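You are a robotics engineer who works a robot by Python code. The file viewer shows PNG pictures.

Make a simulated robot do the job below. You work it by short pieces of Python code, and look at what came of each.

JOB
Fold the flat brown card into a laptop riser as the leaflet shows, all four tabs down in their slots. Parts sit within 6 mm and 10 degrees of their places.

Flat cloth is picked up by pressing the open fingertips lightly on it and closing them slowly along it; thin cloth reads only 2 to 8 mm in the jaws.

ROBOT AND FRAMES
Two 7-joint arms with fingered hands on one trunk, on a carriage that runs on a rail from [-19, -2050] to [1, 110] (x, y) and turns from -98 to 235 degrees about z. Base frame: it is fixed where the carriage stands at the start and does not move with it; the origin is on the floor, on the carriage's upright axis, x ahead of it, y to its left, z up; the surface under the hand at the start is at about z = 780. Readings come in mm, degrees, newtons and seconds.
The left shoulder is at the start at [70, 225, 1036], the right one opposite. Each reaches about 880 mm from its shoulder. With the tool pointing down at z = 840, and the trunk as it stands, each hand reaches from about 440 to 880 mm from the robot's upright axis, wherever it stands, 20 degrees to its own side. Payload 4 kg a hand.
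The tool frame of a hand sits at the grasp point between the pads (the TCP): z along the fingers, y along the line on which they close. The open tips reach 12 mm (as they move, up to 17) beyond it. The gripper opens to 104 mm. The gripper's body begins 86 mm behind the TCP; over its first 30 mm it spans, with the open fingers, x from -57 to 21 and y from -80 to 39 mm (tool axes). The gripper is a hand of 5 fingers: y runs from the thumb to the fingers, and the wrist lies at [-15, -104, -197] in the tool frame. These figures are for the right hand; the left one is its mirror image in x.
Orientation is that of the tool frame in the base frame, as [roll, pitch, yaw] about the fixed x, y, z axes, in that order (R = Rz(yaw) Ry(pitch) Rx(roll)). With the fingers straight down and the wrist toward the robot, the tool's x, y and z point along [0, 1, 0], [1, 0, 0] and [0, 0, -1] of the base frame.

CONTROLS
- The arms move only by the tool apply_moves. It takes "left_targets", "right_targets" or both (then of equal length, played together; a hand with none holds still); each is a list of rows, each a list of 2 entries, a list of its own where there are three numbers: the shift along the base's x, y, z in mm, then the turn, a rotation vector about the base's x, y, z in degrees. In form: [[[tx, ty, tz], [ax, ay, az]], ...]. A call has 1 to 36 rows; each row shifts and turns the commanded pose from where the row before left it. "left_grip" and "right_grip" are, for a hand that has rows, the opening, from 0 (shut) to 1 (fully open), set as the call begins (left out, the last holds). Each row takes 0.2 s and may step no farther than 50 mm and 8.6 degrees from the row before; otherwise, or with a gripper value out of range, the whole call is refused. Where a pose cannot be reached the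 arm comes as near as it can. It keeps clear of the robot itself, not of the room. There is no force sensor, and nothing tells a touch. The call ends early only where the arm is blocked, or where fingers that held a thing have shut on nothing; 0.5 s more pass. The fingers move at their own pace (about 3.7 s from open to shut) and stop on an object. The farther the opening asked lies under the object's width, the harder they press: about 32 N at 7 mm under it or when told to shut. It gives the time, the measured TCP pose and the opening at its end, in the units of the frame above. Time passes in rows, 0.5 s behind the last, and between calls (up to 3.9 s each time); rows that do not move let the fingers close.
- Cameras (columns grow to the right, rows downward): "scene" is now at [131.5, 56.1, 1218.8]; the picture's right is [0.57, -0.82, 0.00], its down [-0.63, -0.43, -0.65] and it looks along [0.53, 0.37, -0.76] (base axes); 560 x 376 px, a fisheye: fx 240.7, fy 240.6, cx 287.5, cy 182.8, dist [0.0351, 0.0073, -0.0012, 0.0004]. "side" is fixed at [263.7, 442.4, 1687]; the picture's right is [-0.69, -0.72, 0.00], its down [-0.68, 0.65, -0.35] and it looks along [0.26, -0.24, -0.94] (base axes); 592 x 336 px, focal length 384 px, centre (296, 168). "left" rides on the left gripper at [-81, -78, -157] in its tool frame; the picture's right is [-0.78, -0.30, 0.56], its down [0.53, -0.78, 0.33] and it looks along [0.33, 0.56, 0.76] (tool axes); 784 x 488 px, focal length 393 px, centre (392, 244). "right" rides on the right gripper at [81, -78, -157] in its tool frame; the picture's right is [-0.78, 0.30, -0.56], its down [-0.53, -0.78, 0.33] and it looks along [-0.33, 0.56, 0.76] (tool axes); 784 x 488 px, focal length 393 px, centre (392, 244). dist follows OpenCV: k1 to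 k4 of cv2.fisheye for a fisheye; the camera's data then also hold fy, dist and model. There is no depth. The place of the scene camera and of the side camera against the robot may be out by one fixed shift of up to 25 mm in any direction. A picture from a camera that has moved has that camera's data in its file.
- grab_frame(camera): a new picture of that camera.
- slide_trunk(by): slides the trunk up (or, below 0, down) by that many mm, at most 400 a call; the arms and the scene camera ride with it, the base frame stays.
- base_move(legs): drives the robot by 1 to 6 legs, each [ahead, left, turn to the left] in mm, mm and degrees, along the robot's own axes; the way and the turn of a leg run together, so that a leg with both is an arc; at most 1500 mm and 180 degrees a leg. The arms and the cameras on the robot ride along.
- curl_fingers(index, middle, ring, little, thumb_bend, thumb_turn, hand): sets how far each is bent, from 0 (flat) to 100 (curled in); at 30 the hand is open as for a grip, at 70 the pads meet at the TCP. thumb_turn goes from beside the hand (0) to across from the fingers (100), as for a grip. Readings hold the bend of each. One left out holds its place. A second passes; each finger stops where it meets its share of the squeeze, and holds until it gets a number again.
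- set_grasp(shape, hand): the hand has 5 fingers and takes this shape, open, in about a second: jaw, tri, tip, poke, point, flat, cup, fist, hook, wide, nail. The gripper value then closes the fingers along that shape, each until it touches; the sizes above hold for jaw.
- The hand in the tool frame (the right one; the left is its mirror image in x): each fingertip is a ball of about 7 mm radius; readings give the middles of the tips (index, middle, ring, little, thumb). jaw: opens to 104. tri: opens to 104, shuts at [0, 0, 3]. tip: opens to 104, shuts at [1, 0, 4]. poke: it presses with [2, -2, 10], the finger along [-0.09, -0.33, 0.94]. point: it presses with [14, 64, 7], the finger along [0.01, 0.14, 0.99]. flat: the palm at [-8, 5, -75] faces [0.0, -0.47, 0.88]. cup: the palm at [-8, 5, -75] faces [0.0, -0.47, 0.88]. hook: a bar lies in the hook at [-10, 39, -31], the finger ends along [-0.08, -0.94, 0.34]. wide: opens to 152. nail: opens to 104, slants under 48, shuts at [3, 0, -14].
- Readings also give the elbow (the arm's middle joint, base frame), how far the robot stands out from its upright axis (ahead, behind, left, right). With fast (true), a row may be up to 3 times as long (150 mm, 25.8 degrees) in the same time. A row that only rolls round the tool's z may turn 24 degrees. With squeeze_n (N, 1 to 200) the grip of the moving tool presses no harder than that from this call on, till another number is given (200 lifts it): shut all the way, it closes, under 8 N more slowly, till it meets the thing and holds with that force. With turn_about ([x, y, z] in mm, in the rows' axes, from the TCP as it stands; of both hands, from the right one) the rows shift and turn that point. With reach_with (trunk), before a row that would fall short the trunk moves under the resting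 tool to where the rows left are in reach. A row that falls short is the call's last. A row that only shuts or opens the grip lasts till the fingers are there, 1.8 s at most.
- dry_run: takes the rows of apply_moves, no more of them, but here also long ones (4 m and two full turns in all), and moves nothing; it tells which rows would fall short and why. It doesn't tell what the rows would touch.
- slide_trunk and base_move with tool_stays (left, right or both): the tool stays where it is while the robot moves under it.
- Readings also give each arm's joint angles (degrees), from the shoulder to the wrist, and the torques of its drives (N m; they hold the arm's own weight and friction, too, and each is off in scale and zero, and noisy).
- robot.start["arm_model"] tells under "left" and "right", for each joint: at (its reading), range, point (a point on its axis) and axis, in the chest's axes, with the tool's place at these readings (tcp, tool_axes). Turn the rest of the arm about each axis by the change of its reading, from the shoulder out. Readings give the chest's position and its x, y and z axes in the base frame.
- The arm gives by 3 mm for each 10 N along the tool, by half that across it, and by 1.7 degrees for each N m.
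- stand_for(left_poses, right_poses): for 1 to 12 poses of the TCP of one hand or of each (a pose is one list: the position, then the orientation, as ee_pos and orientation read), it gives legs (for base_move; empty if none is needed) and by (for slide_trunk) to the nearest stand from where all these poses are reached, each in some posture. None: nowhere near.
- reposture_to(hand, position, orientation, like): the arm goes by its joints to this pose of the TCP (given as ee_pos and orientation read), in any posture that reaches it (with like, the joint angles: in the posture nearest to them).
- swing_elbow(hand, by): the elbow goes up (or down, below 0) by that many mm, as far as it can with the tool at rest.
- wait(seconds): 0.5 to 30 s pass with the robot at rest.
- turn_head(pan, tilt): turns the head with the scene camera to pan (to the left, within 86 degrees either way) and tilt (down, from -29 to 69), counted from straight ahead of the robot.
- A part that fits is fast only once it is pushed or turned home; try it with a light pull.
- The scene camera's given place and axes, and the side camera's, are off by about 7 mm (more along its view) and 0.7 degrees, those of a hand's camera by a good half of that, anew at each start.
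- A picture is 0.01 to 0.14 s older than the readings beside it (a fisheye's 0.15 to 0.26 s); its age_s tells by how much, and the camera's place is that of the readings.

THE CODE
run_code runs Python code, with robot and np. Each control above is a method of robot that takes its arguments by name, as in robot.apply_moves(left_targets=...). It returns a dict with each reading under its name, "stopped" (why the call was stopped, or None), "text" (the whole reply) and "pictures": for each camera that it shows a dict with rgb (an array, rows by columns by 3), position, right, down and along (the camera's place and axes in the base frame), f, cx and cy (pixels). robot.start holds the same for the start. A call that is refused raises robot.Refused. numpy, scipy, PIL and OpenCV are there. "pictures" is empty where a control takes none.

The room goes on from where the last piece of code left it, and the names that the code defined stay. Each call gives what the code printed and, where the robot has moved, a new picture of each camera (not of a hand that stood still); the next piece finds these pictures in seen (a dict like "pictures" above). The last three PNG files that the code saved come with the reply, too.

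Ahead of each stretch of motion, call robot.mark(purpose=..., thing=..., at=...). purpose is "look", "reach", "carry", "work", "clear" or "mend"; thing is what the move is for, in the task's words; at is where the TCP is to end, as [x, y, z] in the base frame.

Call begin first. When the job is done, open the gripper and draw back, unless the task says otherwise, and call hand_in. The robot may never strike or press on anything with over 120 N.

Request:
begin()

```text
The code runs in /workdir/runs/start0.
clock: 0.0
left_ee_pos: [383.3, 405.4, 1029.0]
left_orientation: [180.0, 0.1, 89.9]
left_finger_gap: 103.9
left_shape: jaw
left_bend: [30.0, 30.0, 30.0, 30.0, 30.0, 97.0]
left_fingertips: [[-5.4, 57.7, 2.7], [11.8, 58.4, 4.1], [28.4, 59.9, -0.1], [42.9, 57.4, -19.4], [-0.2, -58.4, 1.6]]
left_joint angles: [20.5, 80.6, 27.4, 124.3, 88.4, -103.8, 30.5]
left_joint torques: [6.83, 11.82, 4.25, -1.55, -0.39, 0.68, 0.09]
left_elbow: [99.8, 561.5, 998.9]
right_ee_pos: [515.4, 70.7, 998.0]
right_orientation: [-180.0, 0.0, 90.0]
right_finger_gap: 103.7
right_shape: jaw
right_bend: [30.0, 30.0, 30.0, 30.0, 30.0, 97.0]
right_fingertips: [[5.9, 56.7, 3.7], [-11.8, 59.4, 4.3], [-27.6, 58.7, -0.4], [-42.2, 57.6, -18.7], [-0.7, -58.4, 2.5]]
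right_joint angles: [110.5, 9.6, -85.1, 96.5, -106.0, 93.8, -94.3]
right_joint torques: [24.1, 0.39, 5.98, -0.39, -0.54, 0.02, -0.09]
right_elbow: [386.2, -262.0, 1155.9]
trunk travel left (down, up): [-531.0, 409.0]
robot x, y, heading: [1.2, 1.2, 0.2]
stands out: [592.0, 228.0, 633.0, 2271.0]
chest position: [0.4, -0.7, 1037.3]
chest axes: [[1.0, 0.0, 0.0], [0.0, 1.0, 0.0], [0.0, 0.0, 1.0]]
head pan, tilt: [34.6, 49.6]
at 0 s; pictures: scene, right, left, side
```

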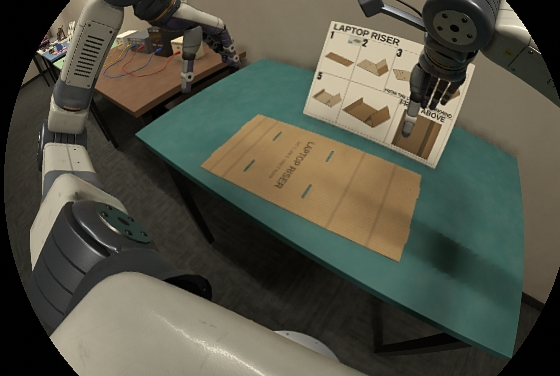

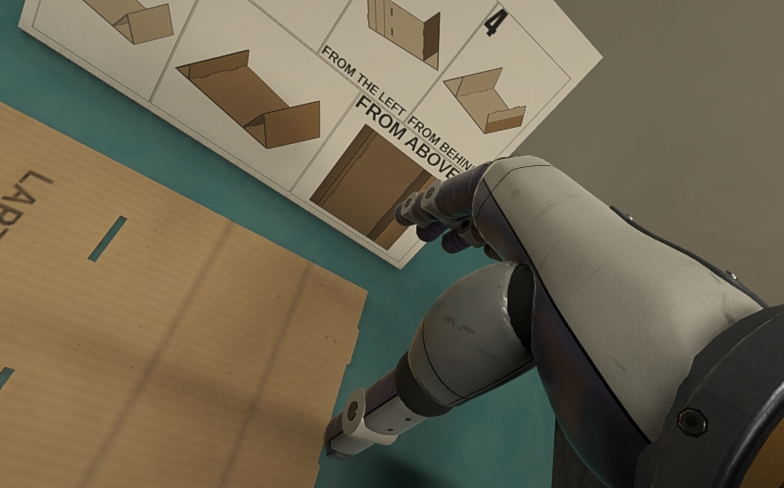

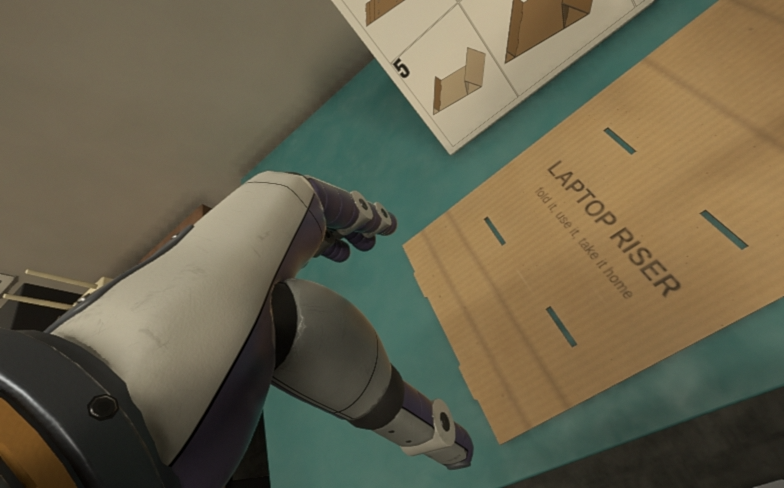

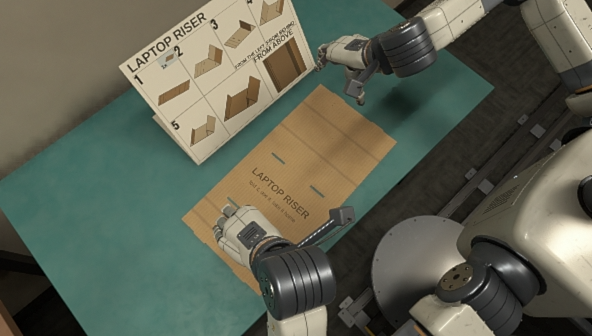

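```python
from PIL import Image
import cv2
print(robot.start.keys())
P=robot.start['pictures']
for k,v in P.items():
    print(k,{a:(b if a!='rgb' else b.shape) for a,b in v.items()})
    Image.fromarray(v['rgb']).save(f's_{k}.png')
def crop(p,box,s,name):
    im=Image.fromarray(p['rgb'] if isinstance(p,dict) else p).crop(box)
    im=im.resize((int(im.width*s),int(im.height*s)),Image.LANCZOS); im.save(name)
crop(P['side'],(110,0,330,175),6,'a.png')
crop(P['scene'],(295,10,485,180),6,'b.png')
crop(P['right'],(0,0,620,280),2.3,'c.png')
print(robot.start['arm_model'])
```

```text
dict_keys(['stopped', 'text', 'clock', 'left_ee_pos', 'left_orientation', 'left_finger_gap', 'left_shape', 'left_bend', 'left_fingertips', 'left_joint angles', 'left_joint torques', 'left_elbow', 'right_ee_pos', 'right_orientation', 'right_finger_gap', 'right_shape', 'right_bend', 'right_fingertips', 'right_joint angles', 'right_joint torques', 'right_elbow', 'trunk travel left (down, up)', 'robot x, y, heading', 'stands out', 'chest position', 'chest axes', 'head pan, tilt', 'pictures', 'arm_model'])
scene {'position': array([ 131.5,   56.1, 1218.8]), 'right': array([ 0.5676, -0.8233,  0.    ]), 'down': array([-0.6267, -0.432 , -0.6486]), 'along': array([ 0.534 ,  0.3681, -0.7612]), 'f': 240.7, 'cx': 287.5, 'cy': 182.8, 'fy': 240.6, 'dist': array([ 0.0351,  0.0073, -0.0012,  0.0004]), 'model': 'fisheye', 'age_s': 0.218, 'rgb': (376, 560, 3)}
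right {'position': array([ 438.3,  151.4, 1154.3]), 'right': array([ 0.295 , -0.7754,  0.5584]), 'down': array([-0.7761, -0.5353, -0.3333]), 'along': array([ 0.5573, -0.335 , -0.7597]), 'f': 392.8, 'cx': 392.0, 'cy': 244.0, 'age_s': 0.032, 'rgb': (488, 784, 3)}
left {'position': array([ 306.2,  325.9, 1188.1]), 'right': array([-0.295 , -0.7756, -0.5581]), 'down': array([-0.777 ,  0.5346, -0.3323]), 'along': array([ 0.5561,  0.3356, -0.7604]), 'f': 392.8, 'cx': 392.0, 'cy': 244.0, 'age_s': 0.045, 'rgb': (488, 784, 3)}
side {'position': array([ 263.7,  442.4, 1687. ]), 'right': array([-0.6897, -0.7241,  0.    ]), 'down': array([-0.6772,  0.645 , -0.354 ]), 'along': array([ 0.2563, -0.2442, -0.9352]), 'f': 384.2, 'cx': 296.0, 'cy': 168.0, 'age_s': 0.111, 'rgb': (336, 592, 3)}
{'left': {'at': [20.46, 80.56, 27.38, 124.28, 88.38, -103.83, 30.53], 'range': [[-66.0, 170.0], [-23.0, 147.0], [-147.0, 147.0], [2.0, 144.0], [-164.0, 164.0], [-115.0, 115.0], [-172.0, 172.0]], 'point': [[70.0, 155.0, 0.0], [70.0, 225.0, 0.0], [75.8, 325.6, -15.7], [103.0, 561.9, -37.6], [165.2, 528.5, 39.3], [279.2, 421.2, 190.4], [312.3, 421.2, 146.5]], 'axis': [[0.0, -1.0, 0.0], [0.9369, 0.0, 0.3496], [-0.0574, -0.9864, 0.1537], [0.7371, -0.1457, -0.6599], [-0.5241, 0.4932, -0.6943], [-0.4056, -0.8614, -0.3058], [-0.6019, 0.0, 0.7986]], 'slides': [False, False, False, False, False, False, False], 'tcp': [383.7, 406.2, -6.9], 'tool_axes': [[0.0, 1.0, 0.0], [1.0, 0.0, 0.0001], [0.0001, 0.0, -1.0]]}, 'right': {'at': [110.48, 9.6, -85.15, 96.55, -105.97, 93.76, -94.28], 'range': [[-66.0, 170.0], [-23.0, 147.0], [-147.0, 147.0], [2.0, 144.0], [-164.0, 164.0], [-115.0, 115.0], [-172.0, 172.0]], 'point': [[70.0, -155.0, 0.0], [70.0, -225.0, 0.0], [164.2, -242.0, 35.2], [386.6, -262.1, 120.0], [407.2, -161.2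, 137.1], [411.6, 55.3, 158.3], [444.7, 55.3, 114.4]], 'axis': [[0.0, -1.0, 0.0], [0.3499, 0.0, -0.9368], [0.9237, -0.1668, 0.345], [-0.3618, -0.0834, 0.9285], [0.0199, 0.9951, 0.0972], [-0.7965, 0.0745, -0.6], [0.6017, 0.0001, -0.7987]], 'slides': [False, False, False, False, False, False, False], 'tcp': [516.0, 70.3, -39.0], 'tool_axes': [[-0.0001, 1.0, 0.0], [1.0, 0.0001, -0.0001], [-0.0001, 0.0, -1.0]]}}
at 0 s; pictures: a.png, b.png, c.png
```

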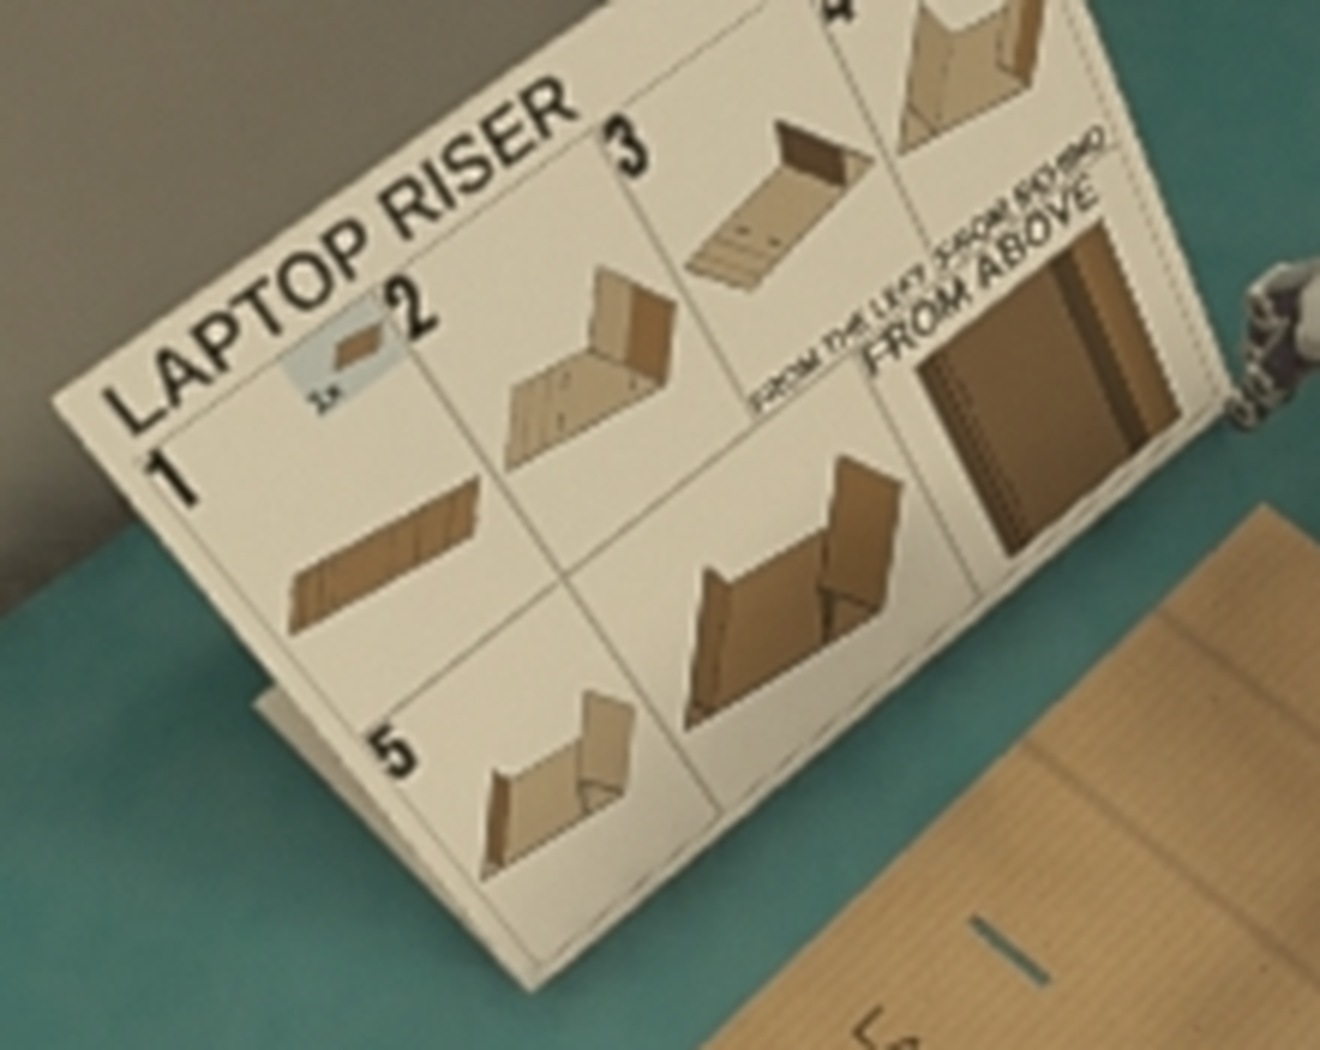

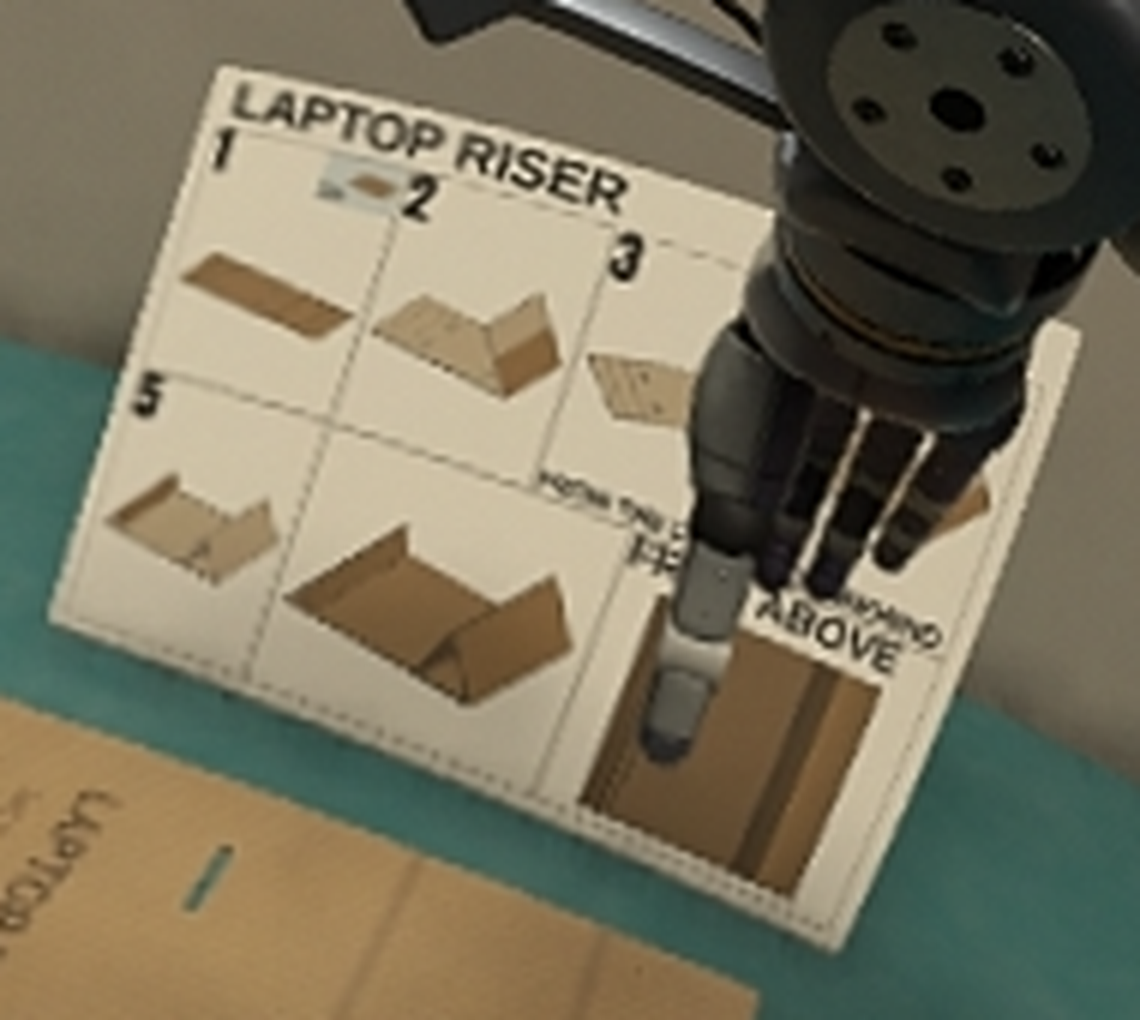

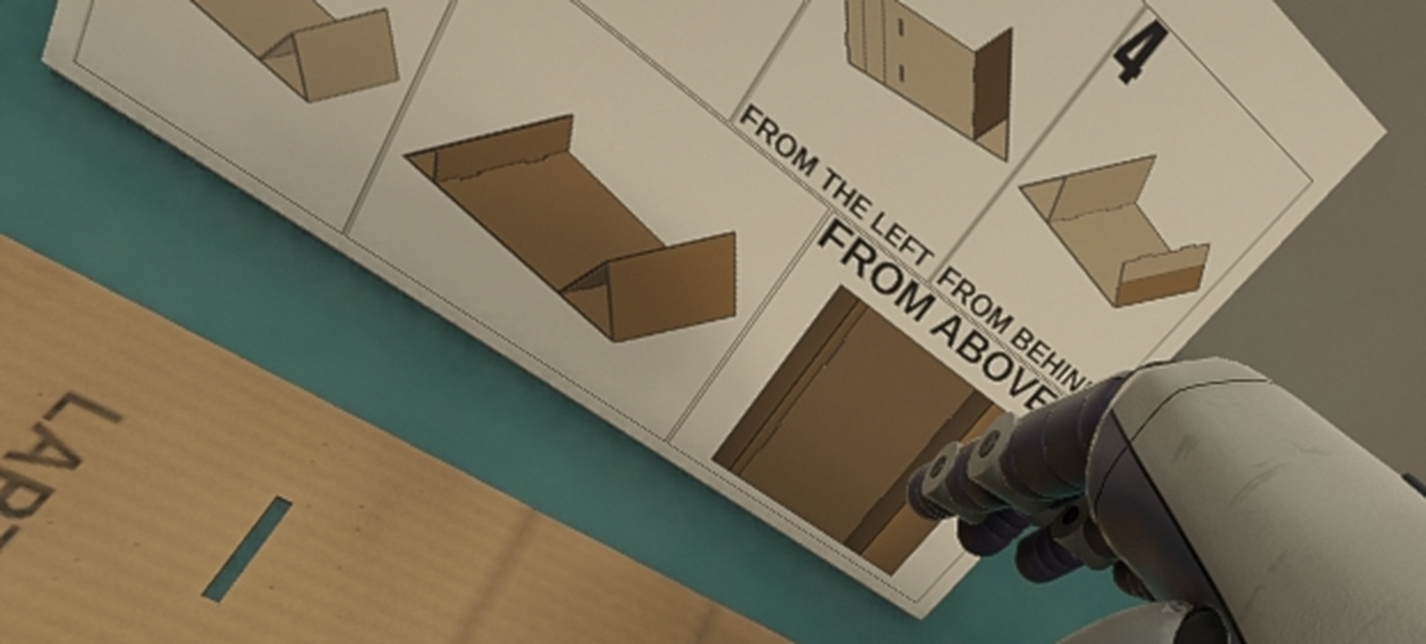

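```python
def proj(p,X):
    X=np.asarray(X,float); d=X-p['position']
    x=d@p['right']; y=d@p['down']; z=d@p['along']
    if p.get('model')=='fisheye':
        r=np.hypot(x,y); th=np.arctan2(r,z); k=p['dist']
        td=th*(1+k[0]*th**2+k[1]*th**4+k[2]*th**6+k[3]*th**8)
        s=td/np.maximum(r,1e-9)
        return np.stack([p['cx']+p['f']*x*s,p['cy']+p['fy']*y*s],-1)
    z=np.where(z>1,z,1e-3)
    return np.stack([p['cx']+p['f']*x/z,p['cy']+p['f']*y/z],-1)
def ray(p,uv):
    u,v=uv
    if p.get('model')=='fisheye':
        a=(u-p['cx'])/p['f']; b=(v-p['cy'])/p['fy']; td=np.hypot(a,b); k=p['dist']; th=td
        for i in range(20): th=td/(1+k[0]*th**2+k[1]*th**4+k[2]*th**6+k[3]*th**8)
        d=np.sin(th)*(a*p['right']+b*p['down'])/max(td,1e-9)+np.cos(th)*p['along']
    else:
        d=(u-p['cx'])/p['f']*p['right']+(v-p['cy'])/p['f']*p['down']+p['along']
    return d/np.linalg.norm(d)
def onz(p,uv,z):
    d=ray(p,uv); return p['position']+d*(z-p['position'][2])/d[2]
def ortho(p,z,x0,x1,y0,y1,s,name=None,grid=50):
    # picture: up = +x, left = +y
    xs=np.arange(x1,x0,-1/s); ys=np.arange(y1,y0,-1/s)
    X,Y=np.meshgrid(xs,ys,indexing='ij')
    uv=proj(p,np.stack([X,Y,np.full_like(X,z)],-1)).astype(np.float32)
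    im=cv2.remap(p['rgb'],uv[...,0],uv[...,1],cv2.INTER_CUBIC)
    im=np.ascontiguousarray(im)
    if grid:
        for x in np.arange(np.ceil(x0/grid)*grid,x1,grid):
            r=int((x1-x)*s); cv2.putText(im,str(int(x)),(2,r),0,0.45,(255,255,0),1)
            for y in np.arange(np.ceil(y0/grid)*grid,y1,grid):
                c=int((y1-y)*s); cv2.drawMarker(im,(c,r),(255,255,255),cv2.MARKER_CROSS,7,1)
        for y in np.arange(np.ceil(y0/grid)*grid,y1,grid):
            c=int((y1-y)*s); cv2.putText(im,str(int(y)),(c,12),0,0.45,(255,255,0),1)
    if name: Image.fromarray(im).save(name)
    return im
ortho(P['side'],783,200,750,-50,750,1.8,'a.png');ortho(P['left'],783,200,750,-50,750,1.8,'b.png');ortho(P['right'],783,200,750,-50,750,1.8,'c.png');
```

```text
at 0 s; pictures: a.png, b.png, c.png
```

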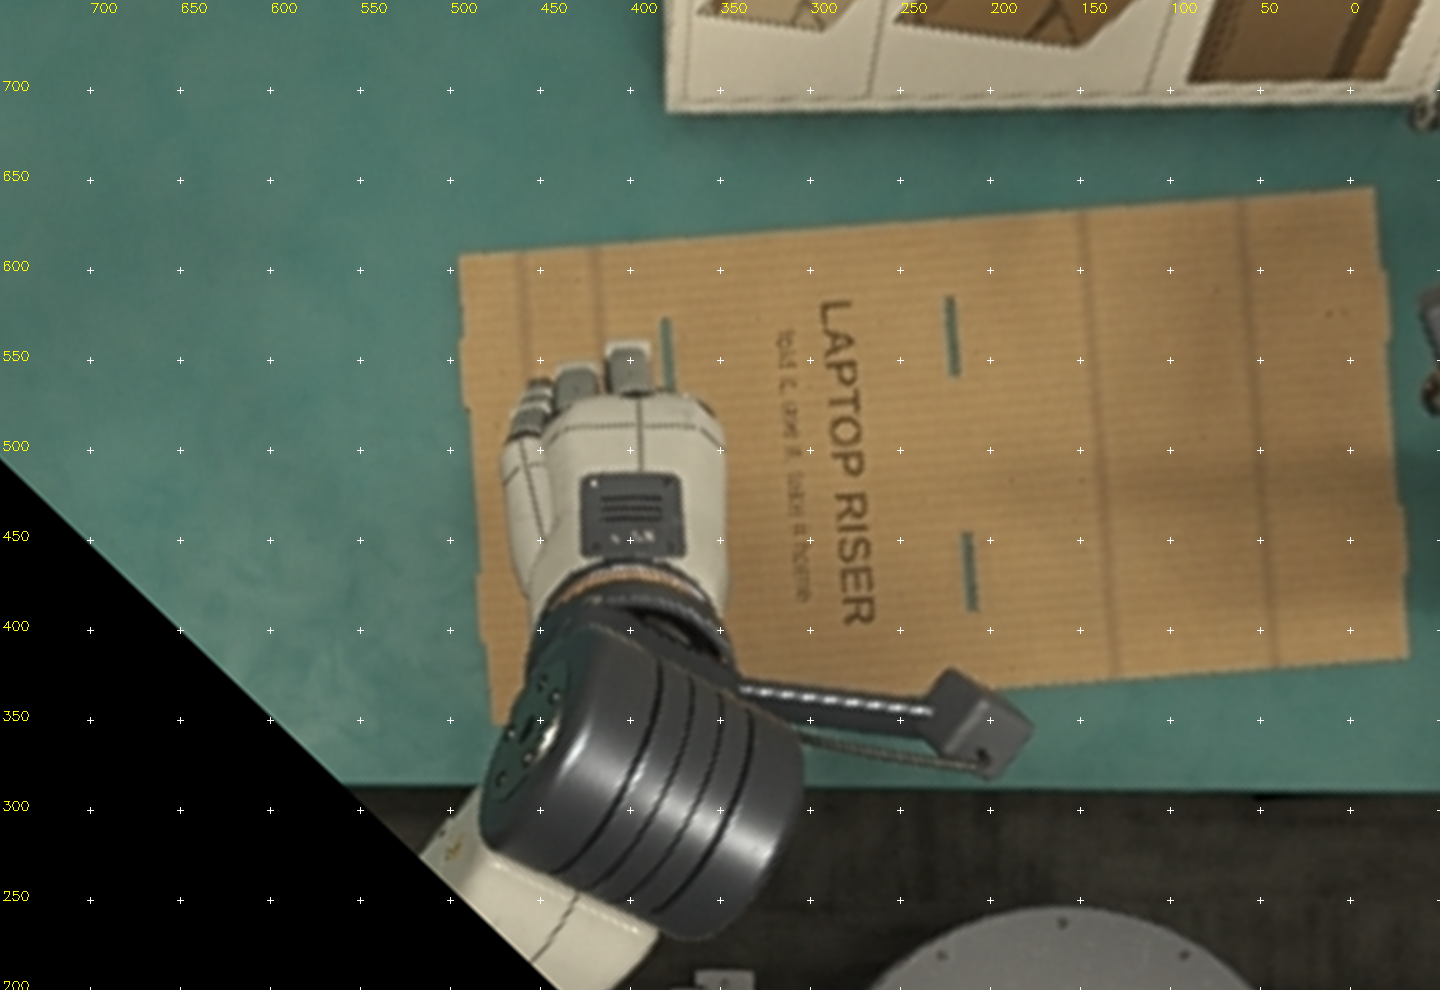

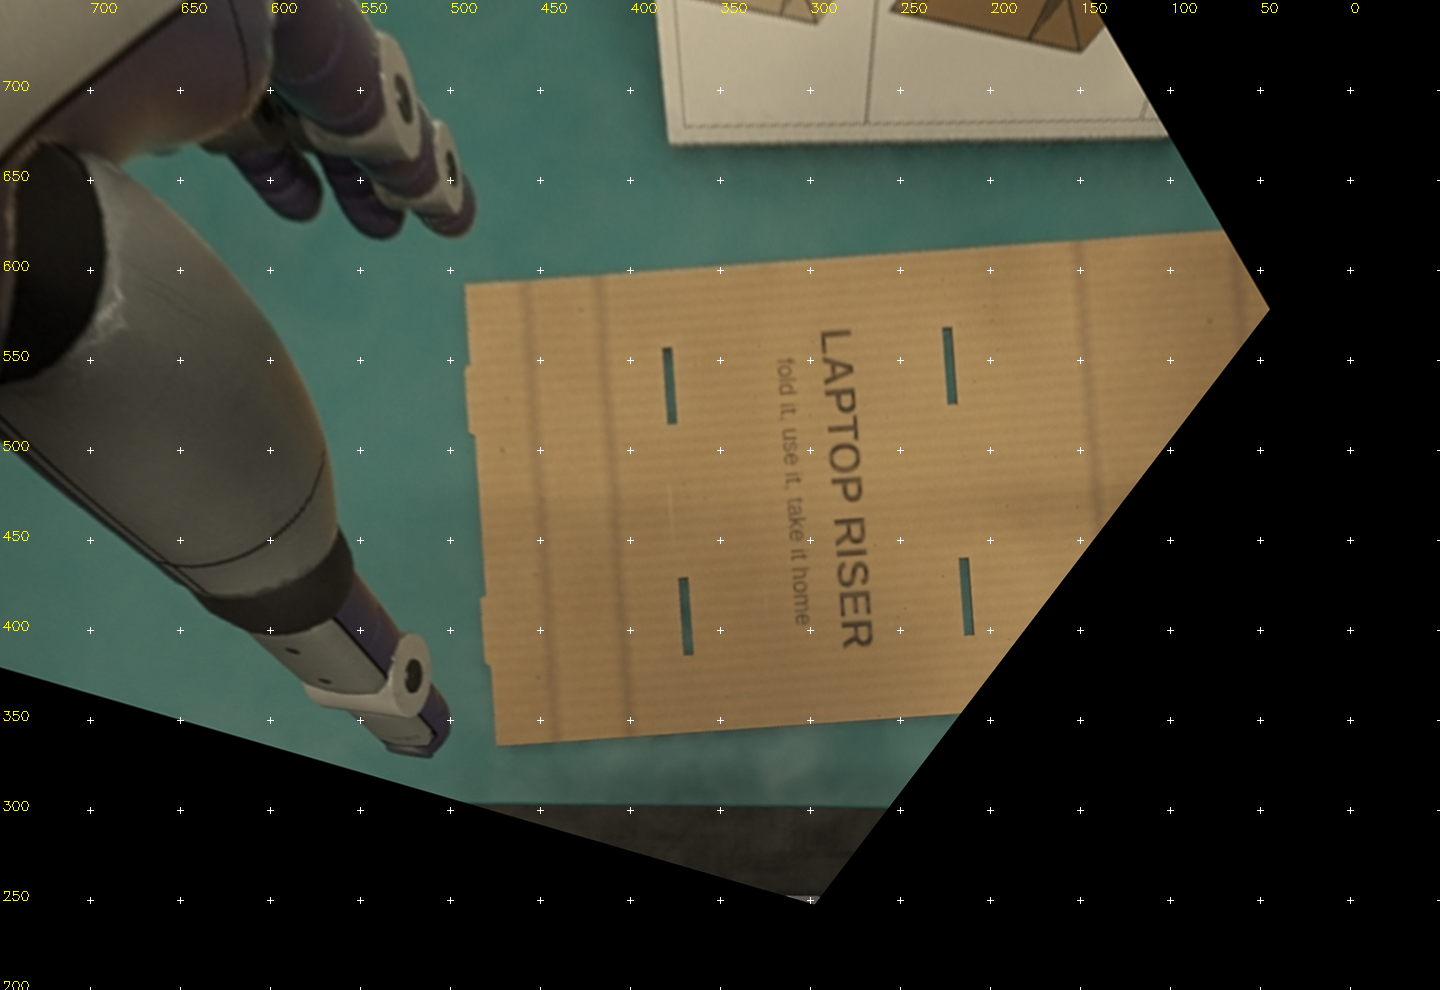

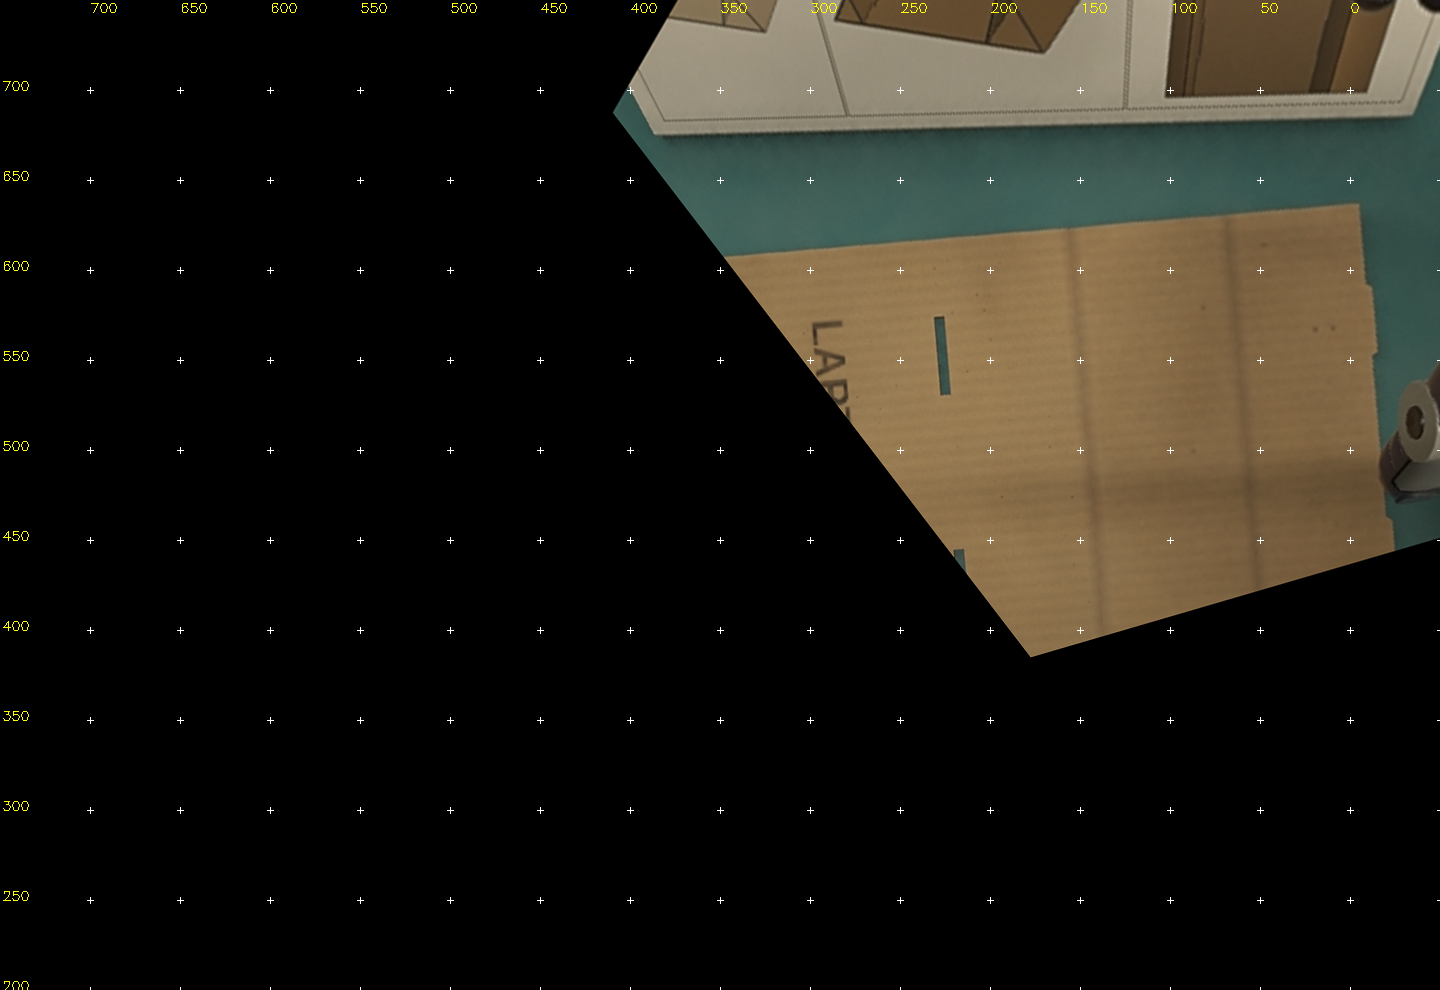

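```python
crop(P['left'],(380,190,620,460),4.5,'a.png')
crop(P['right'],(60,190,400,460),4,'b.png')
crop(P['right'],(160,0,540,160),4,'c.png')
for k,uv in [('side',(494,90)),('side',(0,182)),('scene',(135,135)),('scene',(512,357))]:
    print(k,uv,onz(P[k],uv,780))
```

```text
side (494, 90) [ 303.98267388 -343.76833046  780.        ]
side (0, 182) [993.61510681 764.95699042 780.        ]
scene (135, 135) [319.82494775 821.38606421 780.        ]
scene (512, 357) [ 316.21732609 -366.1029717   780.        ]
at 0 s; pictures: a.png, b.png, c.png
```

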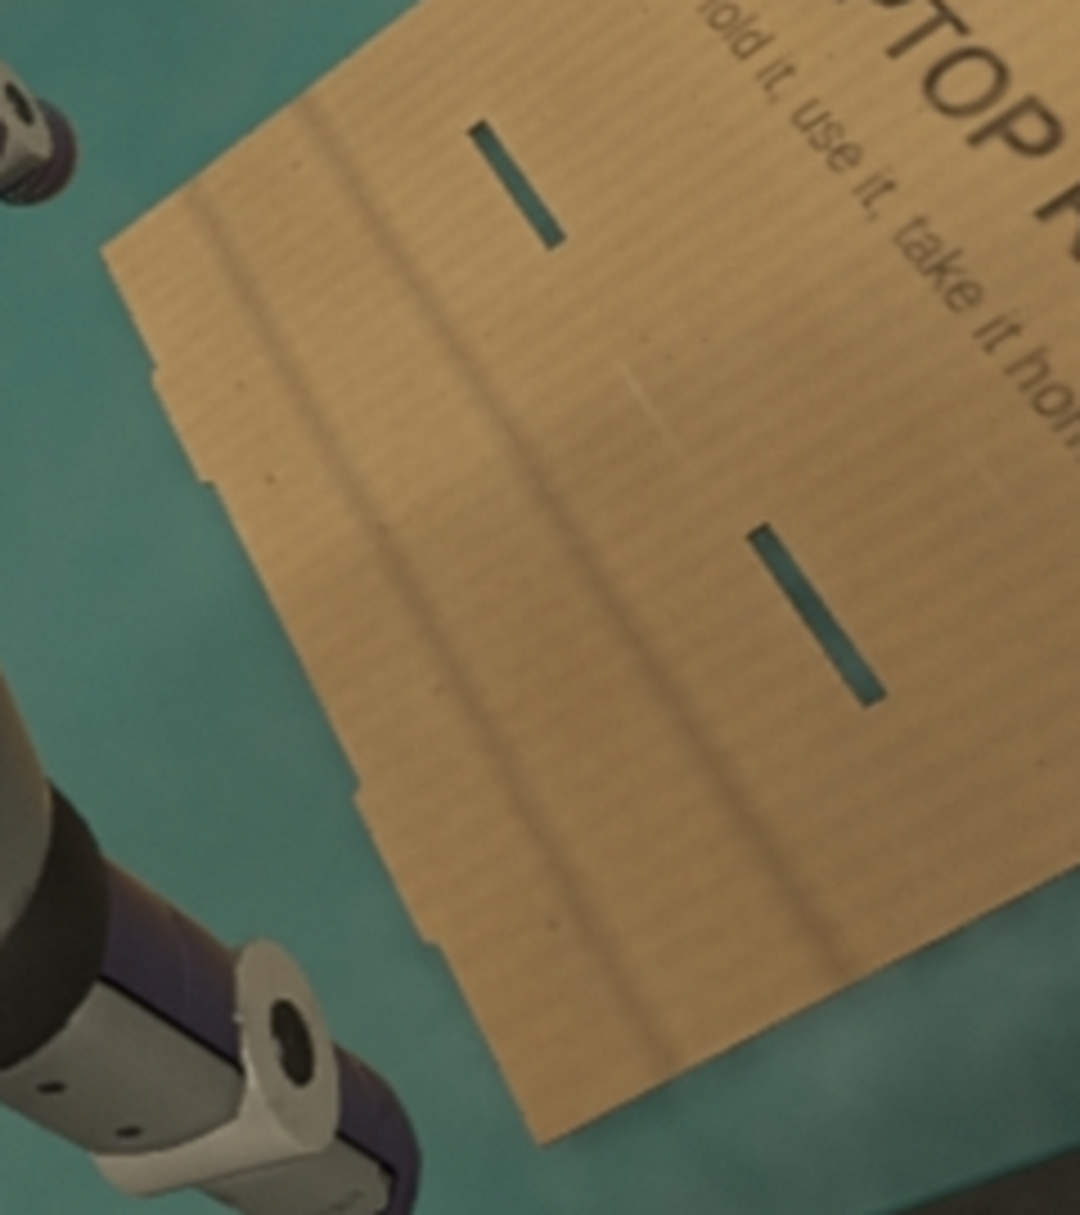

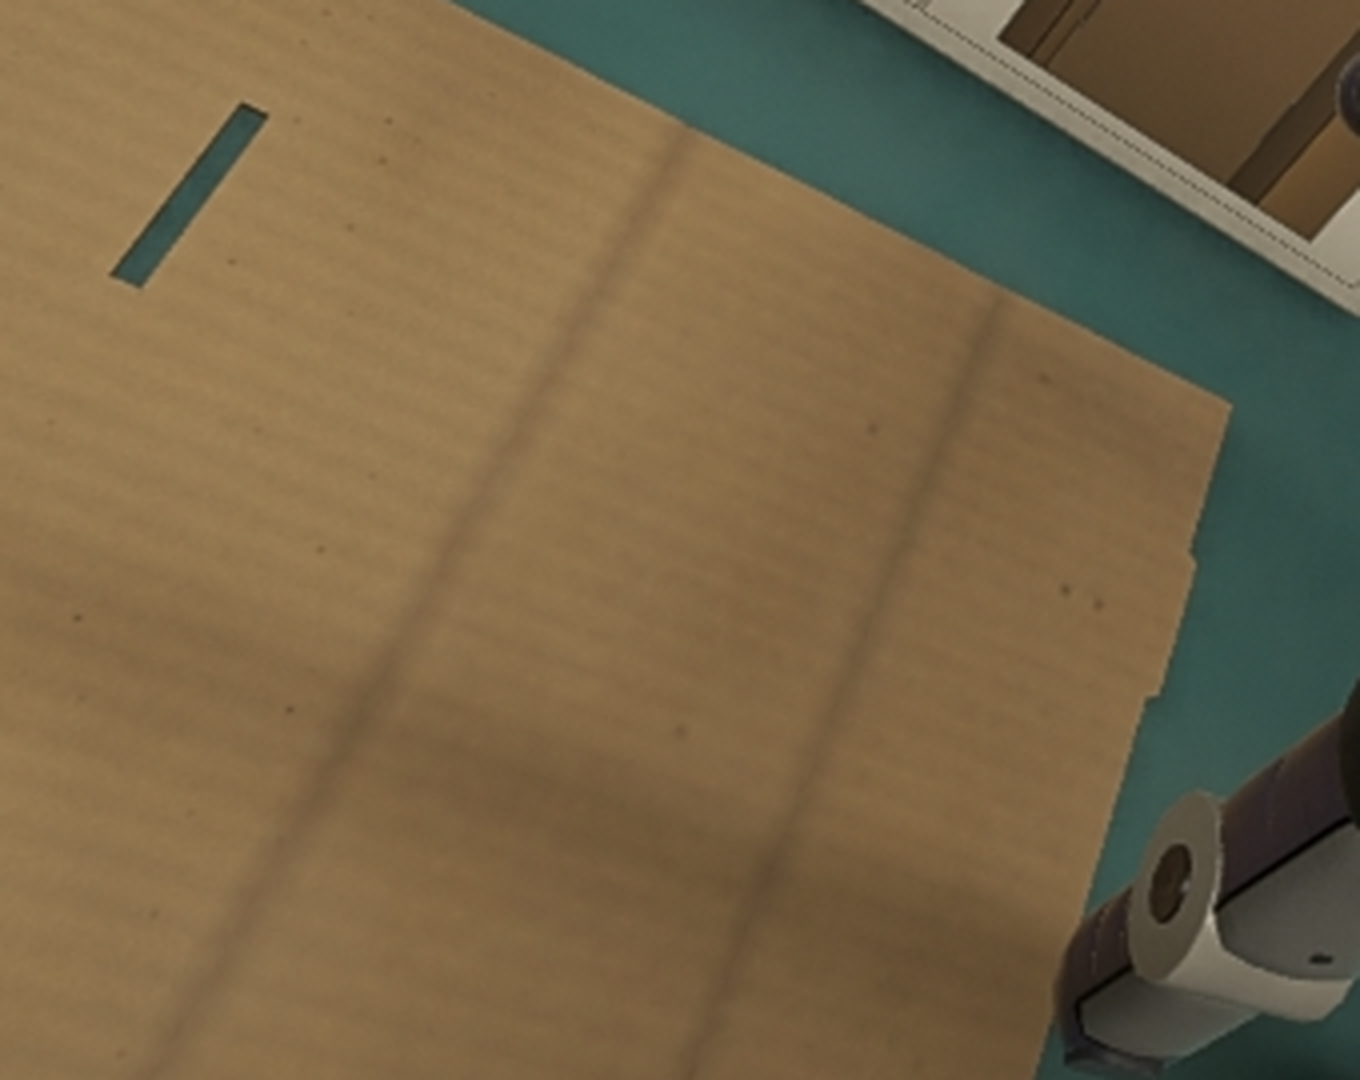

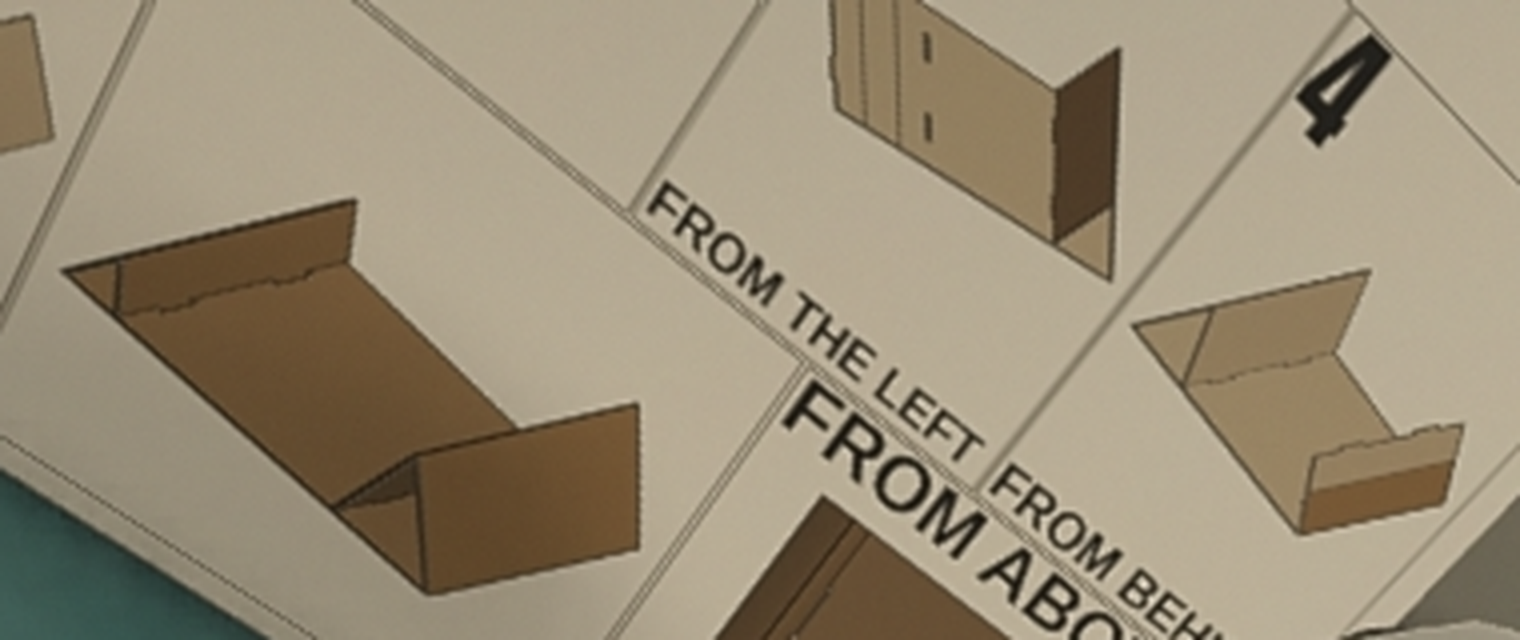

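```python
from scipy.optimize import least_squares
from scipy.spatial.transform import Rotation as Rot
from scipy.ndimage import map_coordinates, gaussian_filter
np.set_printoptions(precision=2,suppress=True,linewidth=160)
def corr(p,c):
    # c: shift (camera axes, mm) and turn (camera axes, deg)
    q=dict(p); M=np.stack([p['right'],p['down'],p['along']],1)
    q['position']=p['position']+M@c[:3]; M2=M@Rot.from_rotvec(np.radians(c[3:6])).as_matrix()
    q['right'],q['down'],q['along']=M2.T; return q
def cardness(p):
    a=p['rgb'].astype(float); return a[...,0]
# card frame: u along the creases (about +x), v toward +y, origin at the middle of the tall end's inner crease
names=['W','A1','B1','L','A2','B2','s1','s2','su','sl','sw']
g0=np.array([258,88,73,268,40,34,74,36,64.5,43,6.])
def card2w(pose,uv):
    x,y,z,a=pose; a=np.radians(a); uv=np.asarray(uv,float)
    return np.stack([x+uv[...,0]*np.cos(a)-uv[...,1]*np.sin(a),y+uv[...,0]*np.sin(a)+uv[...,1]*np.cos(a),np.full(uv.shape[:-1],z)+(uv[...,2] if uv.shape[-1]>2 else 0)],-1)
def edges(g):
    W,A1,B1,L,A2,B2,s1,s2,su,sl,sw=g; E=[]
    for t in np.linspace(.02,.98,30):
        v=-A1-B1+t*(A1+B1+L+A2+B2); E+= [(W/2,v,1,0,0),(-W/2,v,-1,0,0)]
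    for t in [-.47,-.43,-.39,-.35,-.14,-.07,0,.07,.14,.35,.39,.43,.47]:
        E+=[(t*W,-A1-B1,0,-1,0),(t*W,L+A2+B2,0,1,0)]
    for v in (s1,L-s2):
        for u in (su,-su):
            for t in (-.3,-.1,.1,.3): E+=[(u+t*sl,v,0,1,1)]
            E+=[(u+sl/2,v,-1,0,0),(u-sl/2,v,1,0,0)]
    for v in (0,-A1,L,L+A2):
        for t in np.linspace(-.45,.45,10): E+=[(t*W,v,0,1,2)]
    return np.array(E)
def detect(p,c,pose,g,rng=4):
    q=corr(p,c); E=edges(g); im=cardness(p); rgb=p['rgb'].astype(float); out=[]
    a=proj(q,card2w(pose,E[:,:2])); tt=proj(q,card2w(pose,E[:,:2]+E[:,[3,2]]))-a; nn=proj(q,card2w(pose,E[:,:2]+E[:,2:4]))-a
    for i in range(len(E)):
        if not(8<a[i,0]<im.shape[1]-8 and 8<a[i,1]<im.shape[0]-8): continue
        t=tt[i]/np.linalg.norm(tt[i]); n=np.array([-t[1],t[0]]); n*=np.sign(n@nn[i])
        s=np.arange(-rng-3,rng+3.01,.1); ks=(-3,-2,-1,0,1,2,3) if E[i,4]==2 else (-.5,0,.5)
        def prof(ch): return np.mean([map_coordinates(ch,(a[i][None]+s[:,None]*n+k*t-.5)[:,::-1].T,order=1) for k in ks],0)
        r=gaussian_filter(prof(im),7 if E[i,4]<2 else 15); gg=prof(rgb[...,1]); m=np.abs(s)<=rng
        if E[i,4]==0:
            d=np.gradient(r); j=np.argmin(np.where(m,d,9))
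            j0,j1=max(j-22,0),min(j+22,len(s)-1)
            if not(r[j0]>gg[j0]+12 and r[j1]<gg[j1]): continue
        else:
            j=np.argmin(np.where(m,r,999))
            if abs(s[j])>rng-.2 or r[0]<gg[0]+12 or r[-1]<gg[-1]+12: continue
        out.append((i,a[i]+s[j]*n,n,{0:.4,1:.3,2:.6}[E[i,4]]))
    return out
pose0=np.array([493,144,782,4.0])
init={'left':np.array([489,142,783,3.9]),'right':np.array([494,146,783,4.4]),'side':np.array([503,141,783,4.1]),'scene':None}
for uv in [(260,114),(202,165),(400,261),(422,176)]: print(onz(P['scene'],uv,782))
print(card2w(pose0,[(129,342),(-129,342),(-129,-161),(129,-161)]))
CAL={k:np.zeros(6) for k in P}
SIG={'left':np.array([2.5,2.5,3.5,.3,.3,.3]),'right':np.array([2.5,2.5,3.5,.3,.3,.3]),'side':np.array([10,10,12,.5,.5,.5]),'scene':np.array([10,10,12,.5,.5,.5])}
X=card2w(pose0,[(129,342),(-129,342),(-129,-161),(129,-161)])
for k,uv in [('scene',[(260,114),(202,165),(400,261),(422,176)]),('side',[(181,217),None,(397,143),(321,84)])]:
    ok=[i for i in range(4) if uv[i]]
    CAL[k]=least_squares(lambda c:np.r_[(proj(corr(P[k],c),X[ok])-np.array([uv[i] for i in ok])).ravel(),c/SIG[k]*.5],np.zeros(6)).x
    init[k]=pose0
g=g0.copy(); pose=pose0.copy(); ks=list(P)
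for it in range(3):
    D={k:detect(P[k],CAL[k],init[k] if it==0 else pose,g,4 if it==0 else 2.5) for k in ks}
    def res(x):
        E=edges(x[4:15]); r=[[(x[2]-782)/4]]
        for j,k in enumerate(ks):
            c=x[15+6*j:21+6*j]; a=proj(corr(P[k],c),card2w(x[:4],E[:,:2]))
            r.append([(a[i]-m)@n/s for i,m,n,s in D[k]]); r.append(c/SIG[k])
        return np.concatenate(r)
    S=least_squares(res,np.r_[pose,g,np.concatenate([CAL[k] for k in ks])],loss='soft_l1',f_scale=2)
    pose=S.x[:4]; g=S.x[4:15]
    for j,k in enumerate(ks): CAL[k]=S.x[15+6*j:21+6*j]
    print({k:len(D[k]) for k in ks},np.sqrt(np.mean(S.fun**2)))
print(pose,dict(zip(names,g.round(1))),CAL); print(np.sqrt(np.diag(np.linalg.inv(S.jac.T@S.jac)))[:15])
```

```text
[630.62 509.53 782.  ]
[360.19 489.55 782.  ]
[395.95 -37.74 782.  ]
[664.17 -18.28 782.  ]
[[597.83 494.17 782.  ]
 [340.46 476.17 782.  ]
 [375.55 -25.61 782.  ]
 [632.92  -7.61 782.  ]]
{'scene': 140, 'right': 49, 'left': 97, 'side': 107} 0.497773036651661
{'scene': 141, 'right': 53, 'left': 104, 'side': 109} 0.5557199273628385
{'scene': 141, 'right': 53, 'left': 104, 'side': 108} 0.4605520331206082
[494.28 143.44 781.62   4.4 ] {'W': np.float64(260.2), 'A1': np.float64(87.6), 'B1': np.float64(73.9), 'L': np.float64(270.3), 'A2': np.float64(41.4), 'B2': np.float64(33.9), 's1': np.float64(76.9), 's2': np.float64(35.9), 'su': np.float64(65.0), 'sl': np.float64(43.7), 'sw': np.float64(-2390.1)} {'scene': array([-6.84,  8.28, 13.42, -0.56, -0.13,  0.05]), 'right': array([ 0.27,  1.38,  0.81, -0.1 ,  0.08,  0.35]), 'left': array([-2.03, -1.36, -0.77, -0.01, -0.44, -0.27]), 'side': array([ 2.81,  7.68,  4.33, -0.03, -0.02, -0.22])}
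Traceback (most recent call last):
  File "code4", line 74, in <module>
    print(pose,dict(zip(names,g.round(1))),CAL); print(np.sqrt(np.diag(np.linalg.inv(S.jac.T@S.jac)))[:15])
                                                                       ~~~~~~~~~~~~~^^^^^^^^^^^^^^^
numpy.linalg.LinAlgError: Singular matrix
at 0 s; pictures: none, as the robot has not moved
```

```python
g[10]=6.
W,A1,B1,L,A2,B2,s1,s2,su,sl,sw=g
st=robot.start
def Rof(o): return Rot.from_euler('xyz',o,degrees=True)
def cur(h,r=None):
    r=r or st; return np.array(r[h+'_ee_pos'],float),Rof(r[h+'_orientation'])
CMD={h:cur(h) for h in ('left','right')}
def Rcard(): return Rot.from_euler('z',pose[3],degrees=True)
def Rhand(sg,tilt,yaw=0,roll=0):
    # tool y toward sg*v, z down; tilt>0 lifts the finger side (wrist sinks)
    y=np.array([0,sg,0.]); z=np.array([0,0,-1.]); x=np.cross(y,z)
    return Rcard()*Rot.from_euler('z',yaw,degrees=True)*Rot.from_euler('y',roll,degrees=True)*Rot.from_euler('x',sg*tilt,degrees=True)*Rot.from_matrix(np.stack([x,y,z],1))
def C(u,v,h): return card2w(pose,[u,v,h])
def row(a,b): return [list(map(float,b[0]-a[0])),list(map(float,(b[1]*a[1].inv()).as_rotvec(degrees=True)))]
def rows(h,ps,start=None):
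    a=start or CMD[h]; out=[]
    for b in ps: out.append(row(a,b)); a=b
    return out
def at(R,pt,off): return (np.asarray(pt,float)-R.apply(off),R)
RL=Rhand(-1,13); RR=Rhand(1,5)
pl=[at(RL,C(-40,20,80),[0,106,-19]),at(RL,C(-40,7,25),[0,106,-19])]
pr=[at(RR,C(0,-175,50),[0,-28,-10]),at(RR,C(0,-175,6),[0,-28,-10])]
print(pl[0][0],pr[0][0])
d=robot.dry_run(left_targets=rows('left',pl),right_targets=rows('right',pr)); print(d)
pl+= [pl[-1]]*3; pr+=[at(RR,C(0,v,h),[0,-28,-10]) for v,h in [(-110,105),(-7,150),(58,75)]]
d=robot.dry_run(left_targets=rows('left',pl),right_targets=rows('right',pr)); print(d)
crop(P['right'],(300,130,640,480),3,'a.png')
crop(P['scene'],(140,0,270,110),8,'b.png')
crop(P['side'],(305,15,445,115),8,'c.png')
```

```text
[445.28 259.03 819.26] [505.49  -2.37 824.09]
{'stopped': None, 'text': 'right hand would fall short: row 1, 2 (row 1: joint 7 at its end (1 is at the shoulder); short by 55.0 mm and 28.0 degrees; another posture of the arm reaches the last pose; with reach_with the robot looks for a place from which the rows are in reach)\nleft fingertips at the last pose, as now bent (base frame): [[445.0, 189.0, 775.0], [462.0, 189.0, 774.0], [479.0, 191.0, 778.0], [494.0, 199.0, 796.0], [442.0, 304.0, 750.0]]\nright fingertips at the last pose, as now bent (base frame): [[496.0, 55.0, 782.0], [513.0, 57.0, 781.0], [530.0, 58.0, 785.0], [545.0, 55.0, 803.0], [511.0, -61.0, 772.0]]', 'right hand would fall short': 'row 1, 2 (row 1: joint 7 at its end (1 is at the shoulder); short by 55.0 mm and 28.0 degrees; another posture of the arm reaches the last pose; with reach_with the robot looks for a place from which the rows are in reach)', 'left fingertips at the last pose, as now bent (base frame)': [[445.0, 189.0, 775.0], [462.0, 189.0, 774.0], [479.0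, 191.0, 778.0], [494.0, 199.0, 796.0], [442.0, 304.0, 750.0]], 'right fingertips at the last pose, as now bent (base frame)': [[496.0, 55.0, 782.0], [513.0, 57.0, 781.0], [530.0, 58.0, 785.0], [545.0, 55.0, 803.0], [511.0, -61.0, 772.0]], 'pictures': {}}
{'stopped': None, 'text': 'right hand would fall short: row 1, 2, 3, 4, 5 (row 1: joint 7 at its end (1 is at the shoulder); short by 55.0 mm and 28.0 degrees; another posture of the arm reaches the last pose; with reach_with the robot looks for a place from which the rows are in reach)\nleft fingertips at the last pose, as now bent (base frame): [[445.0, 189.0, 775.0], [462.0, 189.0, 774.0], [479.0, 191.0, 778.0], [494.0, 199.0, 796.0], [442.0, 304.0, 750.0]]\nright fingertips at the last pose, as now bent (base frame): [[478.0, 287.0, 851.0], [495.0, 289.0, 850.0], [512.0, 290.0, 854.0], [527.0, 288.0, 872.0], [493.0, 171.0, 841.0]]', 'right hand would fall short': 'row 1, 2, 3, 4, 5 (row 1: joint 7 at its end (1 is at the shoulder); short by 55.0 mm and 28.0 degrees; another posture of the arm reaches the last pose; with reach_with the robot looks for a place from which the rows are in reach)', 'left fingertips at the last pose, as now bent (base frame)': [[445.0, 189.0, 775.0], [462.0, 189.0, 774.0], [479.0, 191.0, 778.0], [494.0, 199.0, 796.0], [442.0, 304.0, 750.0]], 'right fingertips at the last pose, as now bent (base frame)': [[478.0, 287.0, 851.0], [495.0, 289.0, 850.0], [512.0, 290.0, 854.0], [527.0, 288.0, 872.0], [493.0, 171.0, 841.0]], 'pictures': {}}
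at 0 s; pictures: scene, side, a.png, b.png, c.png
```

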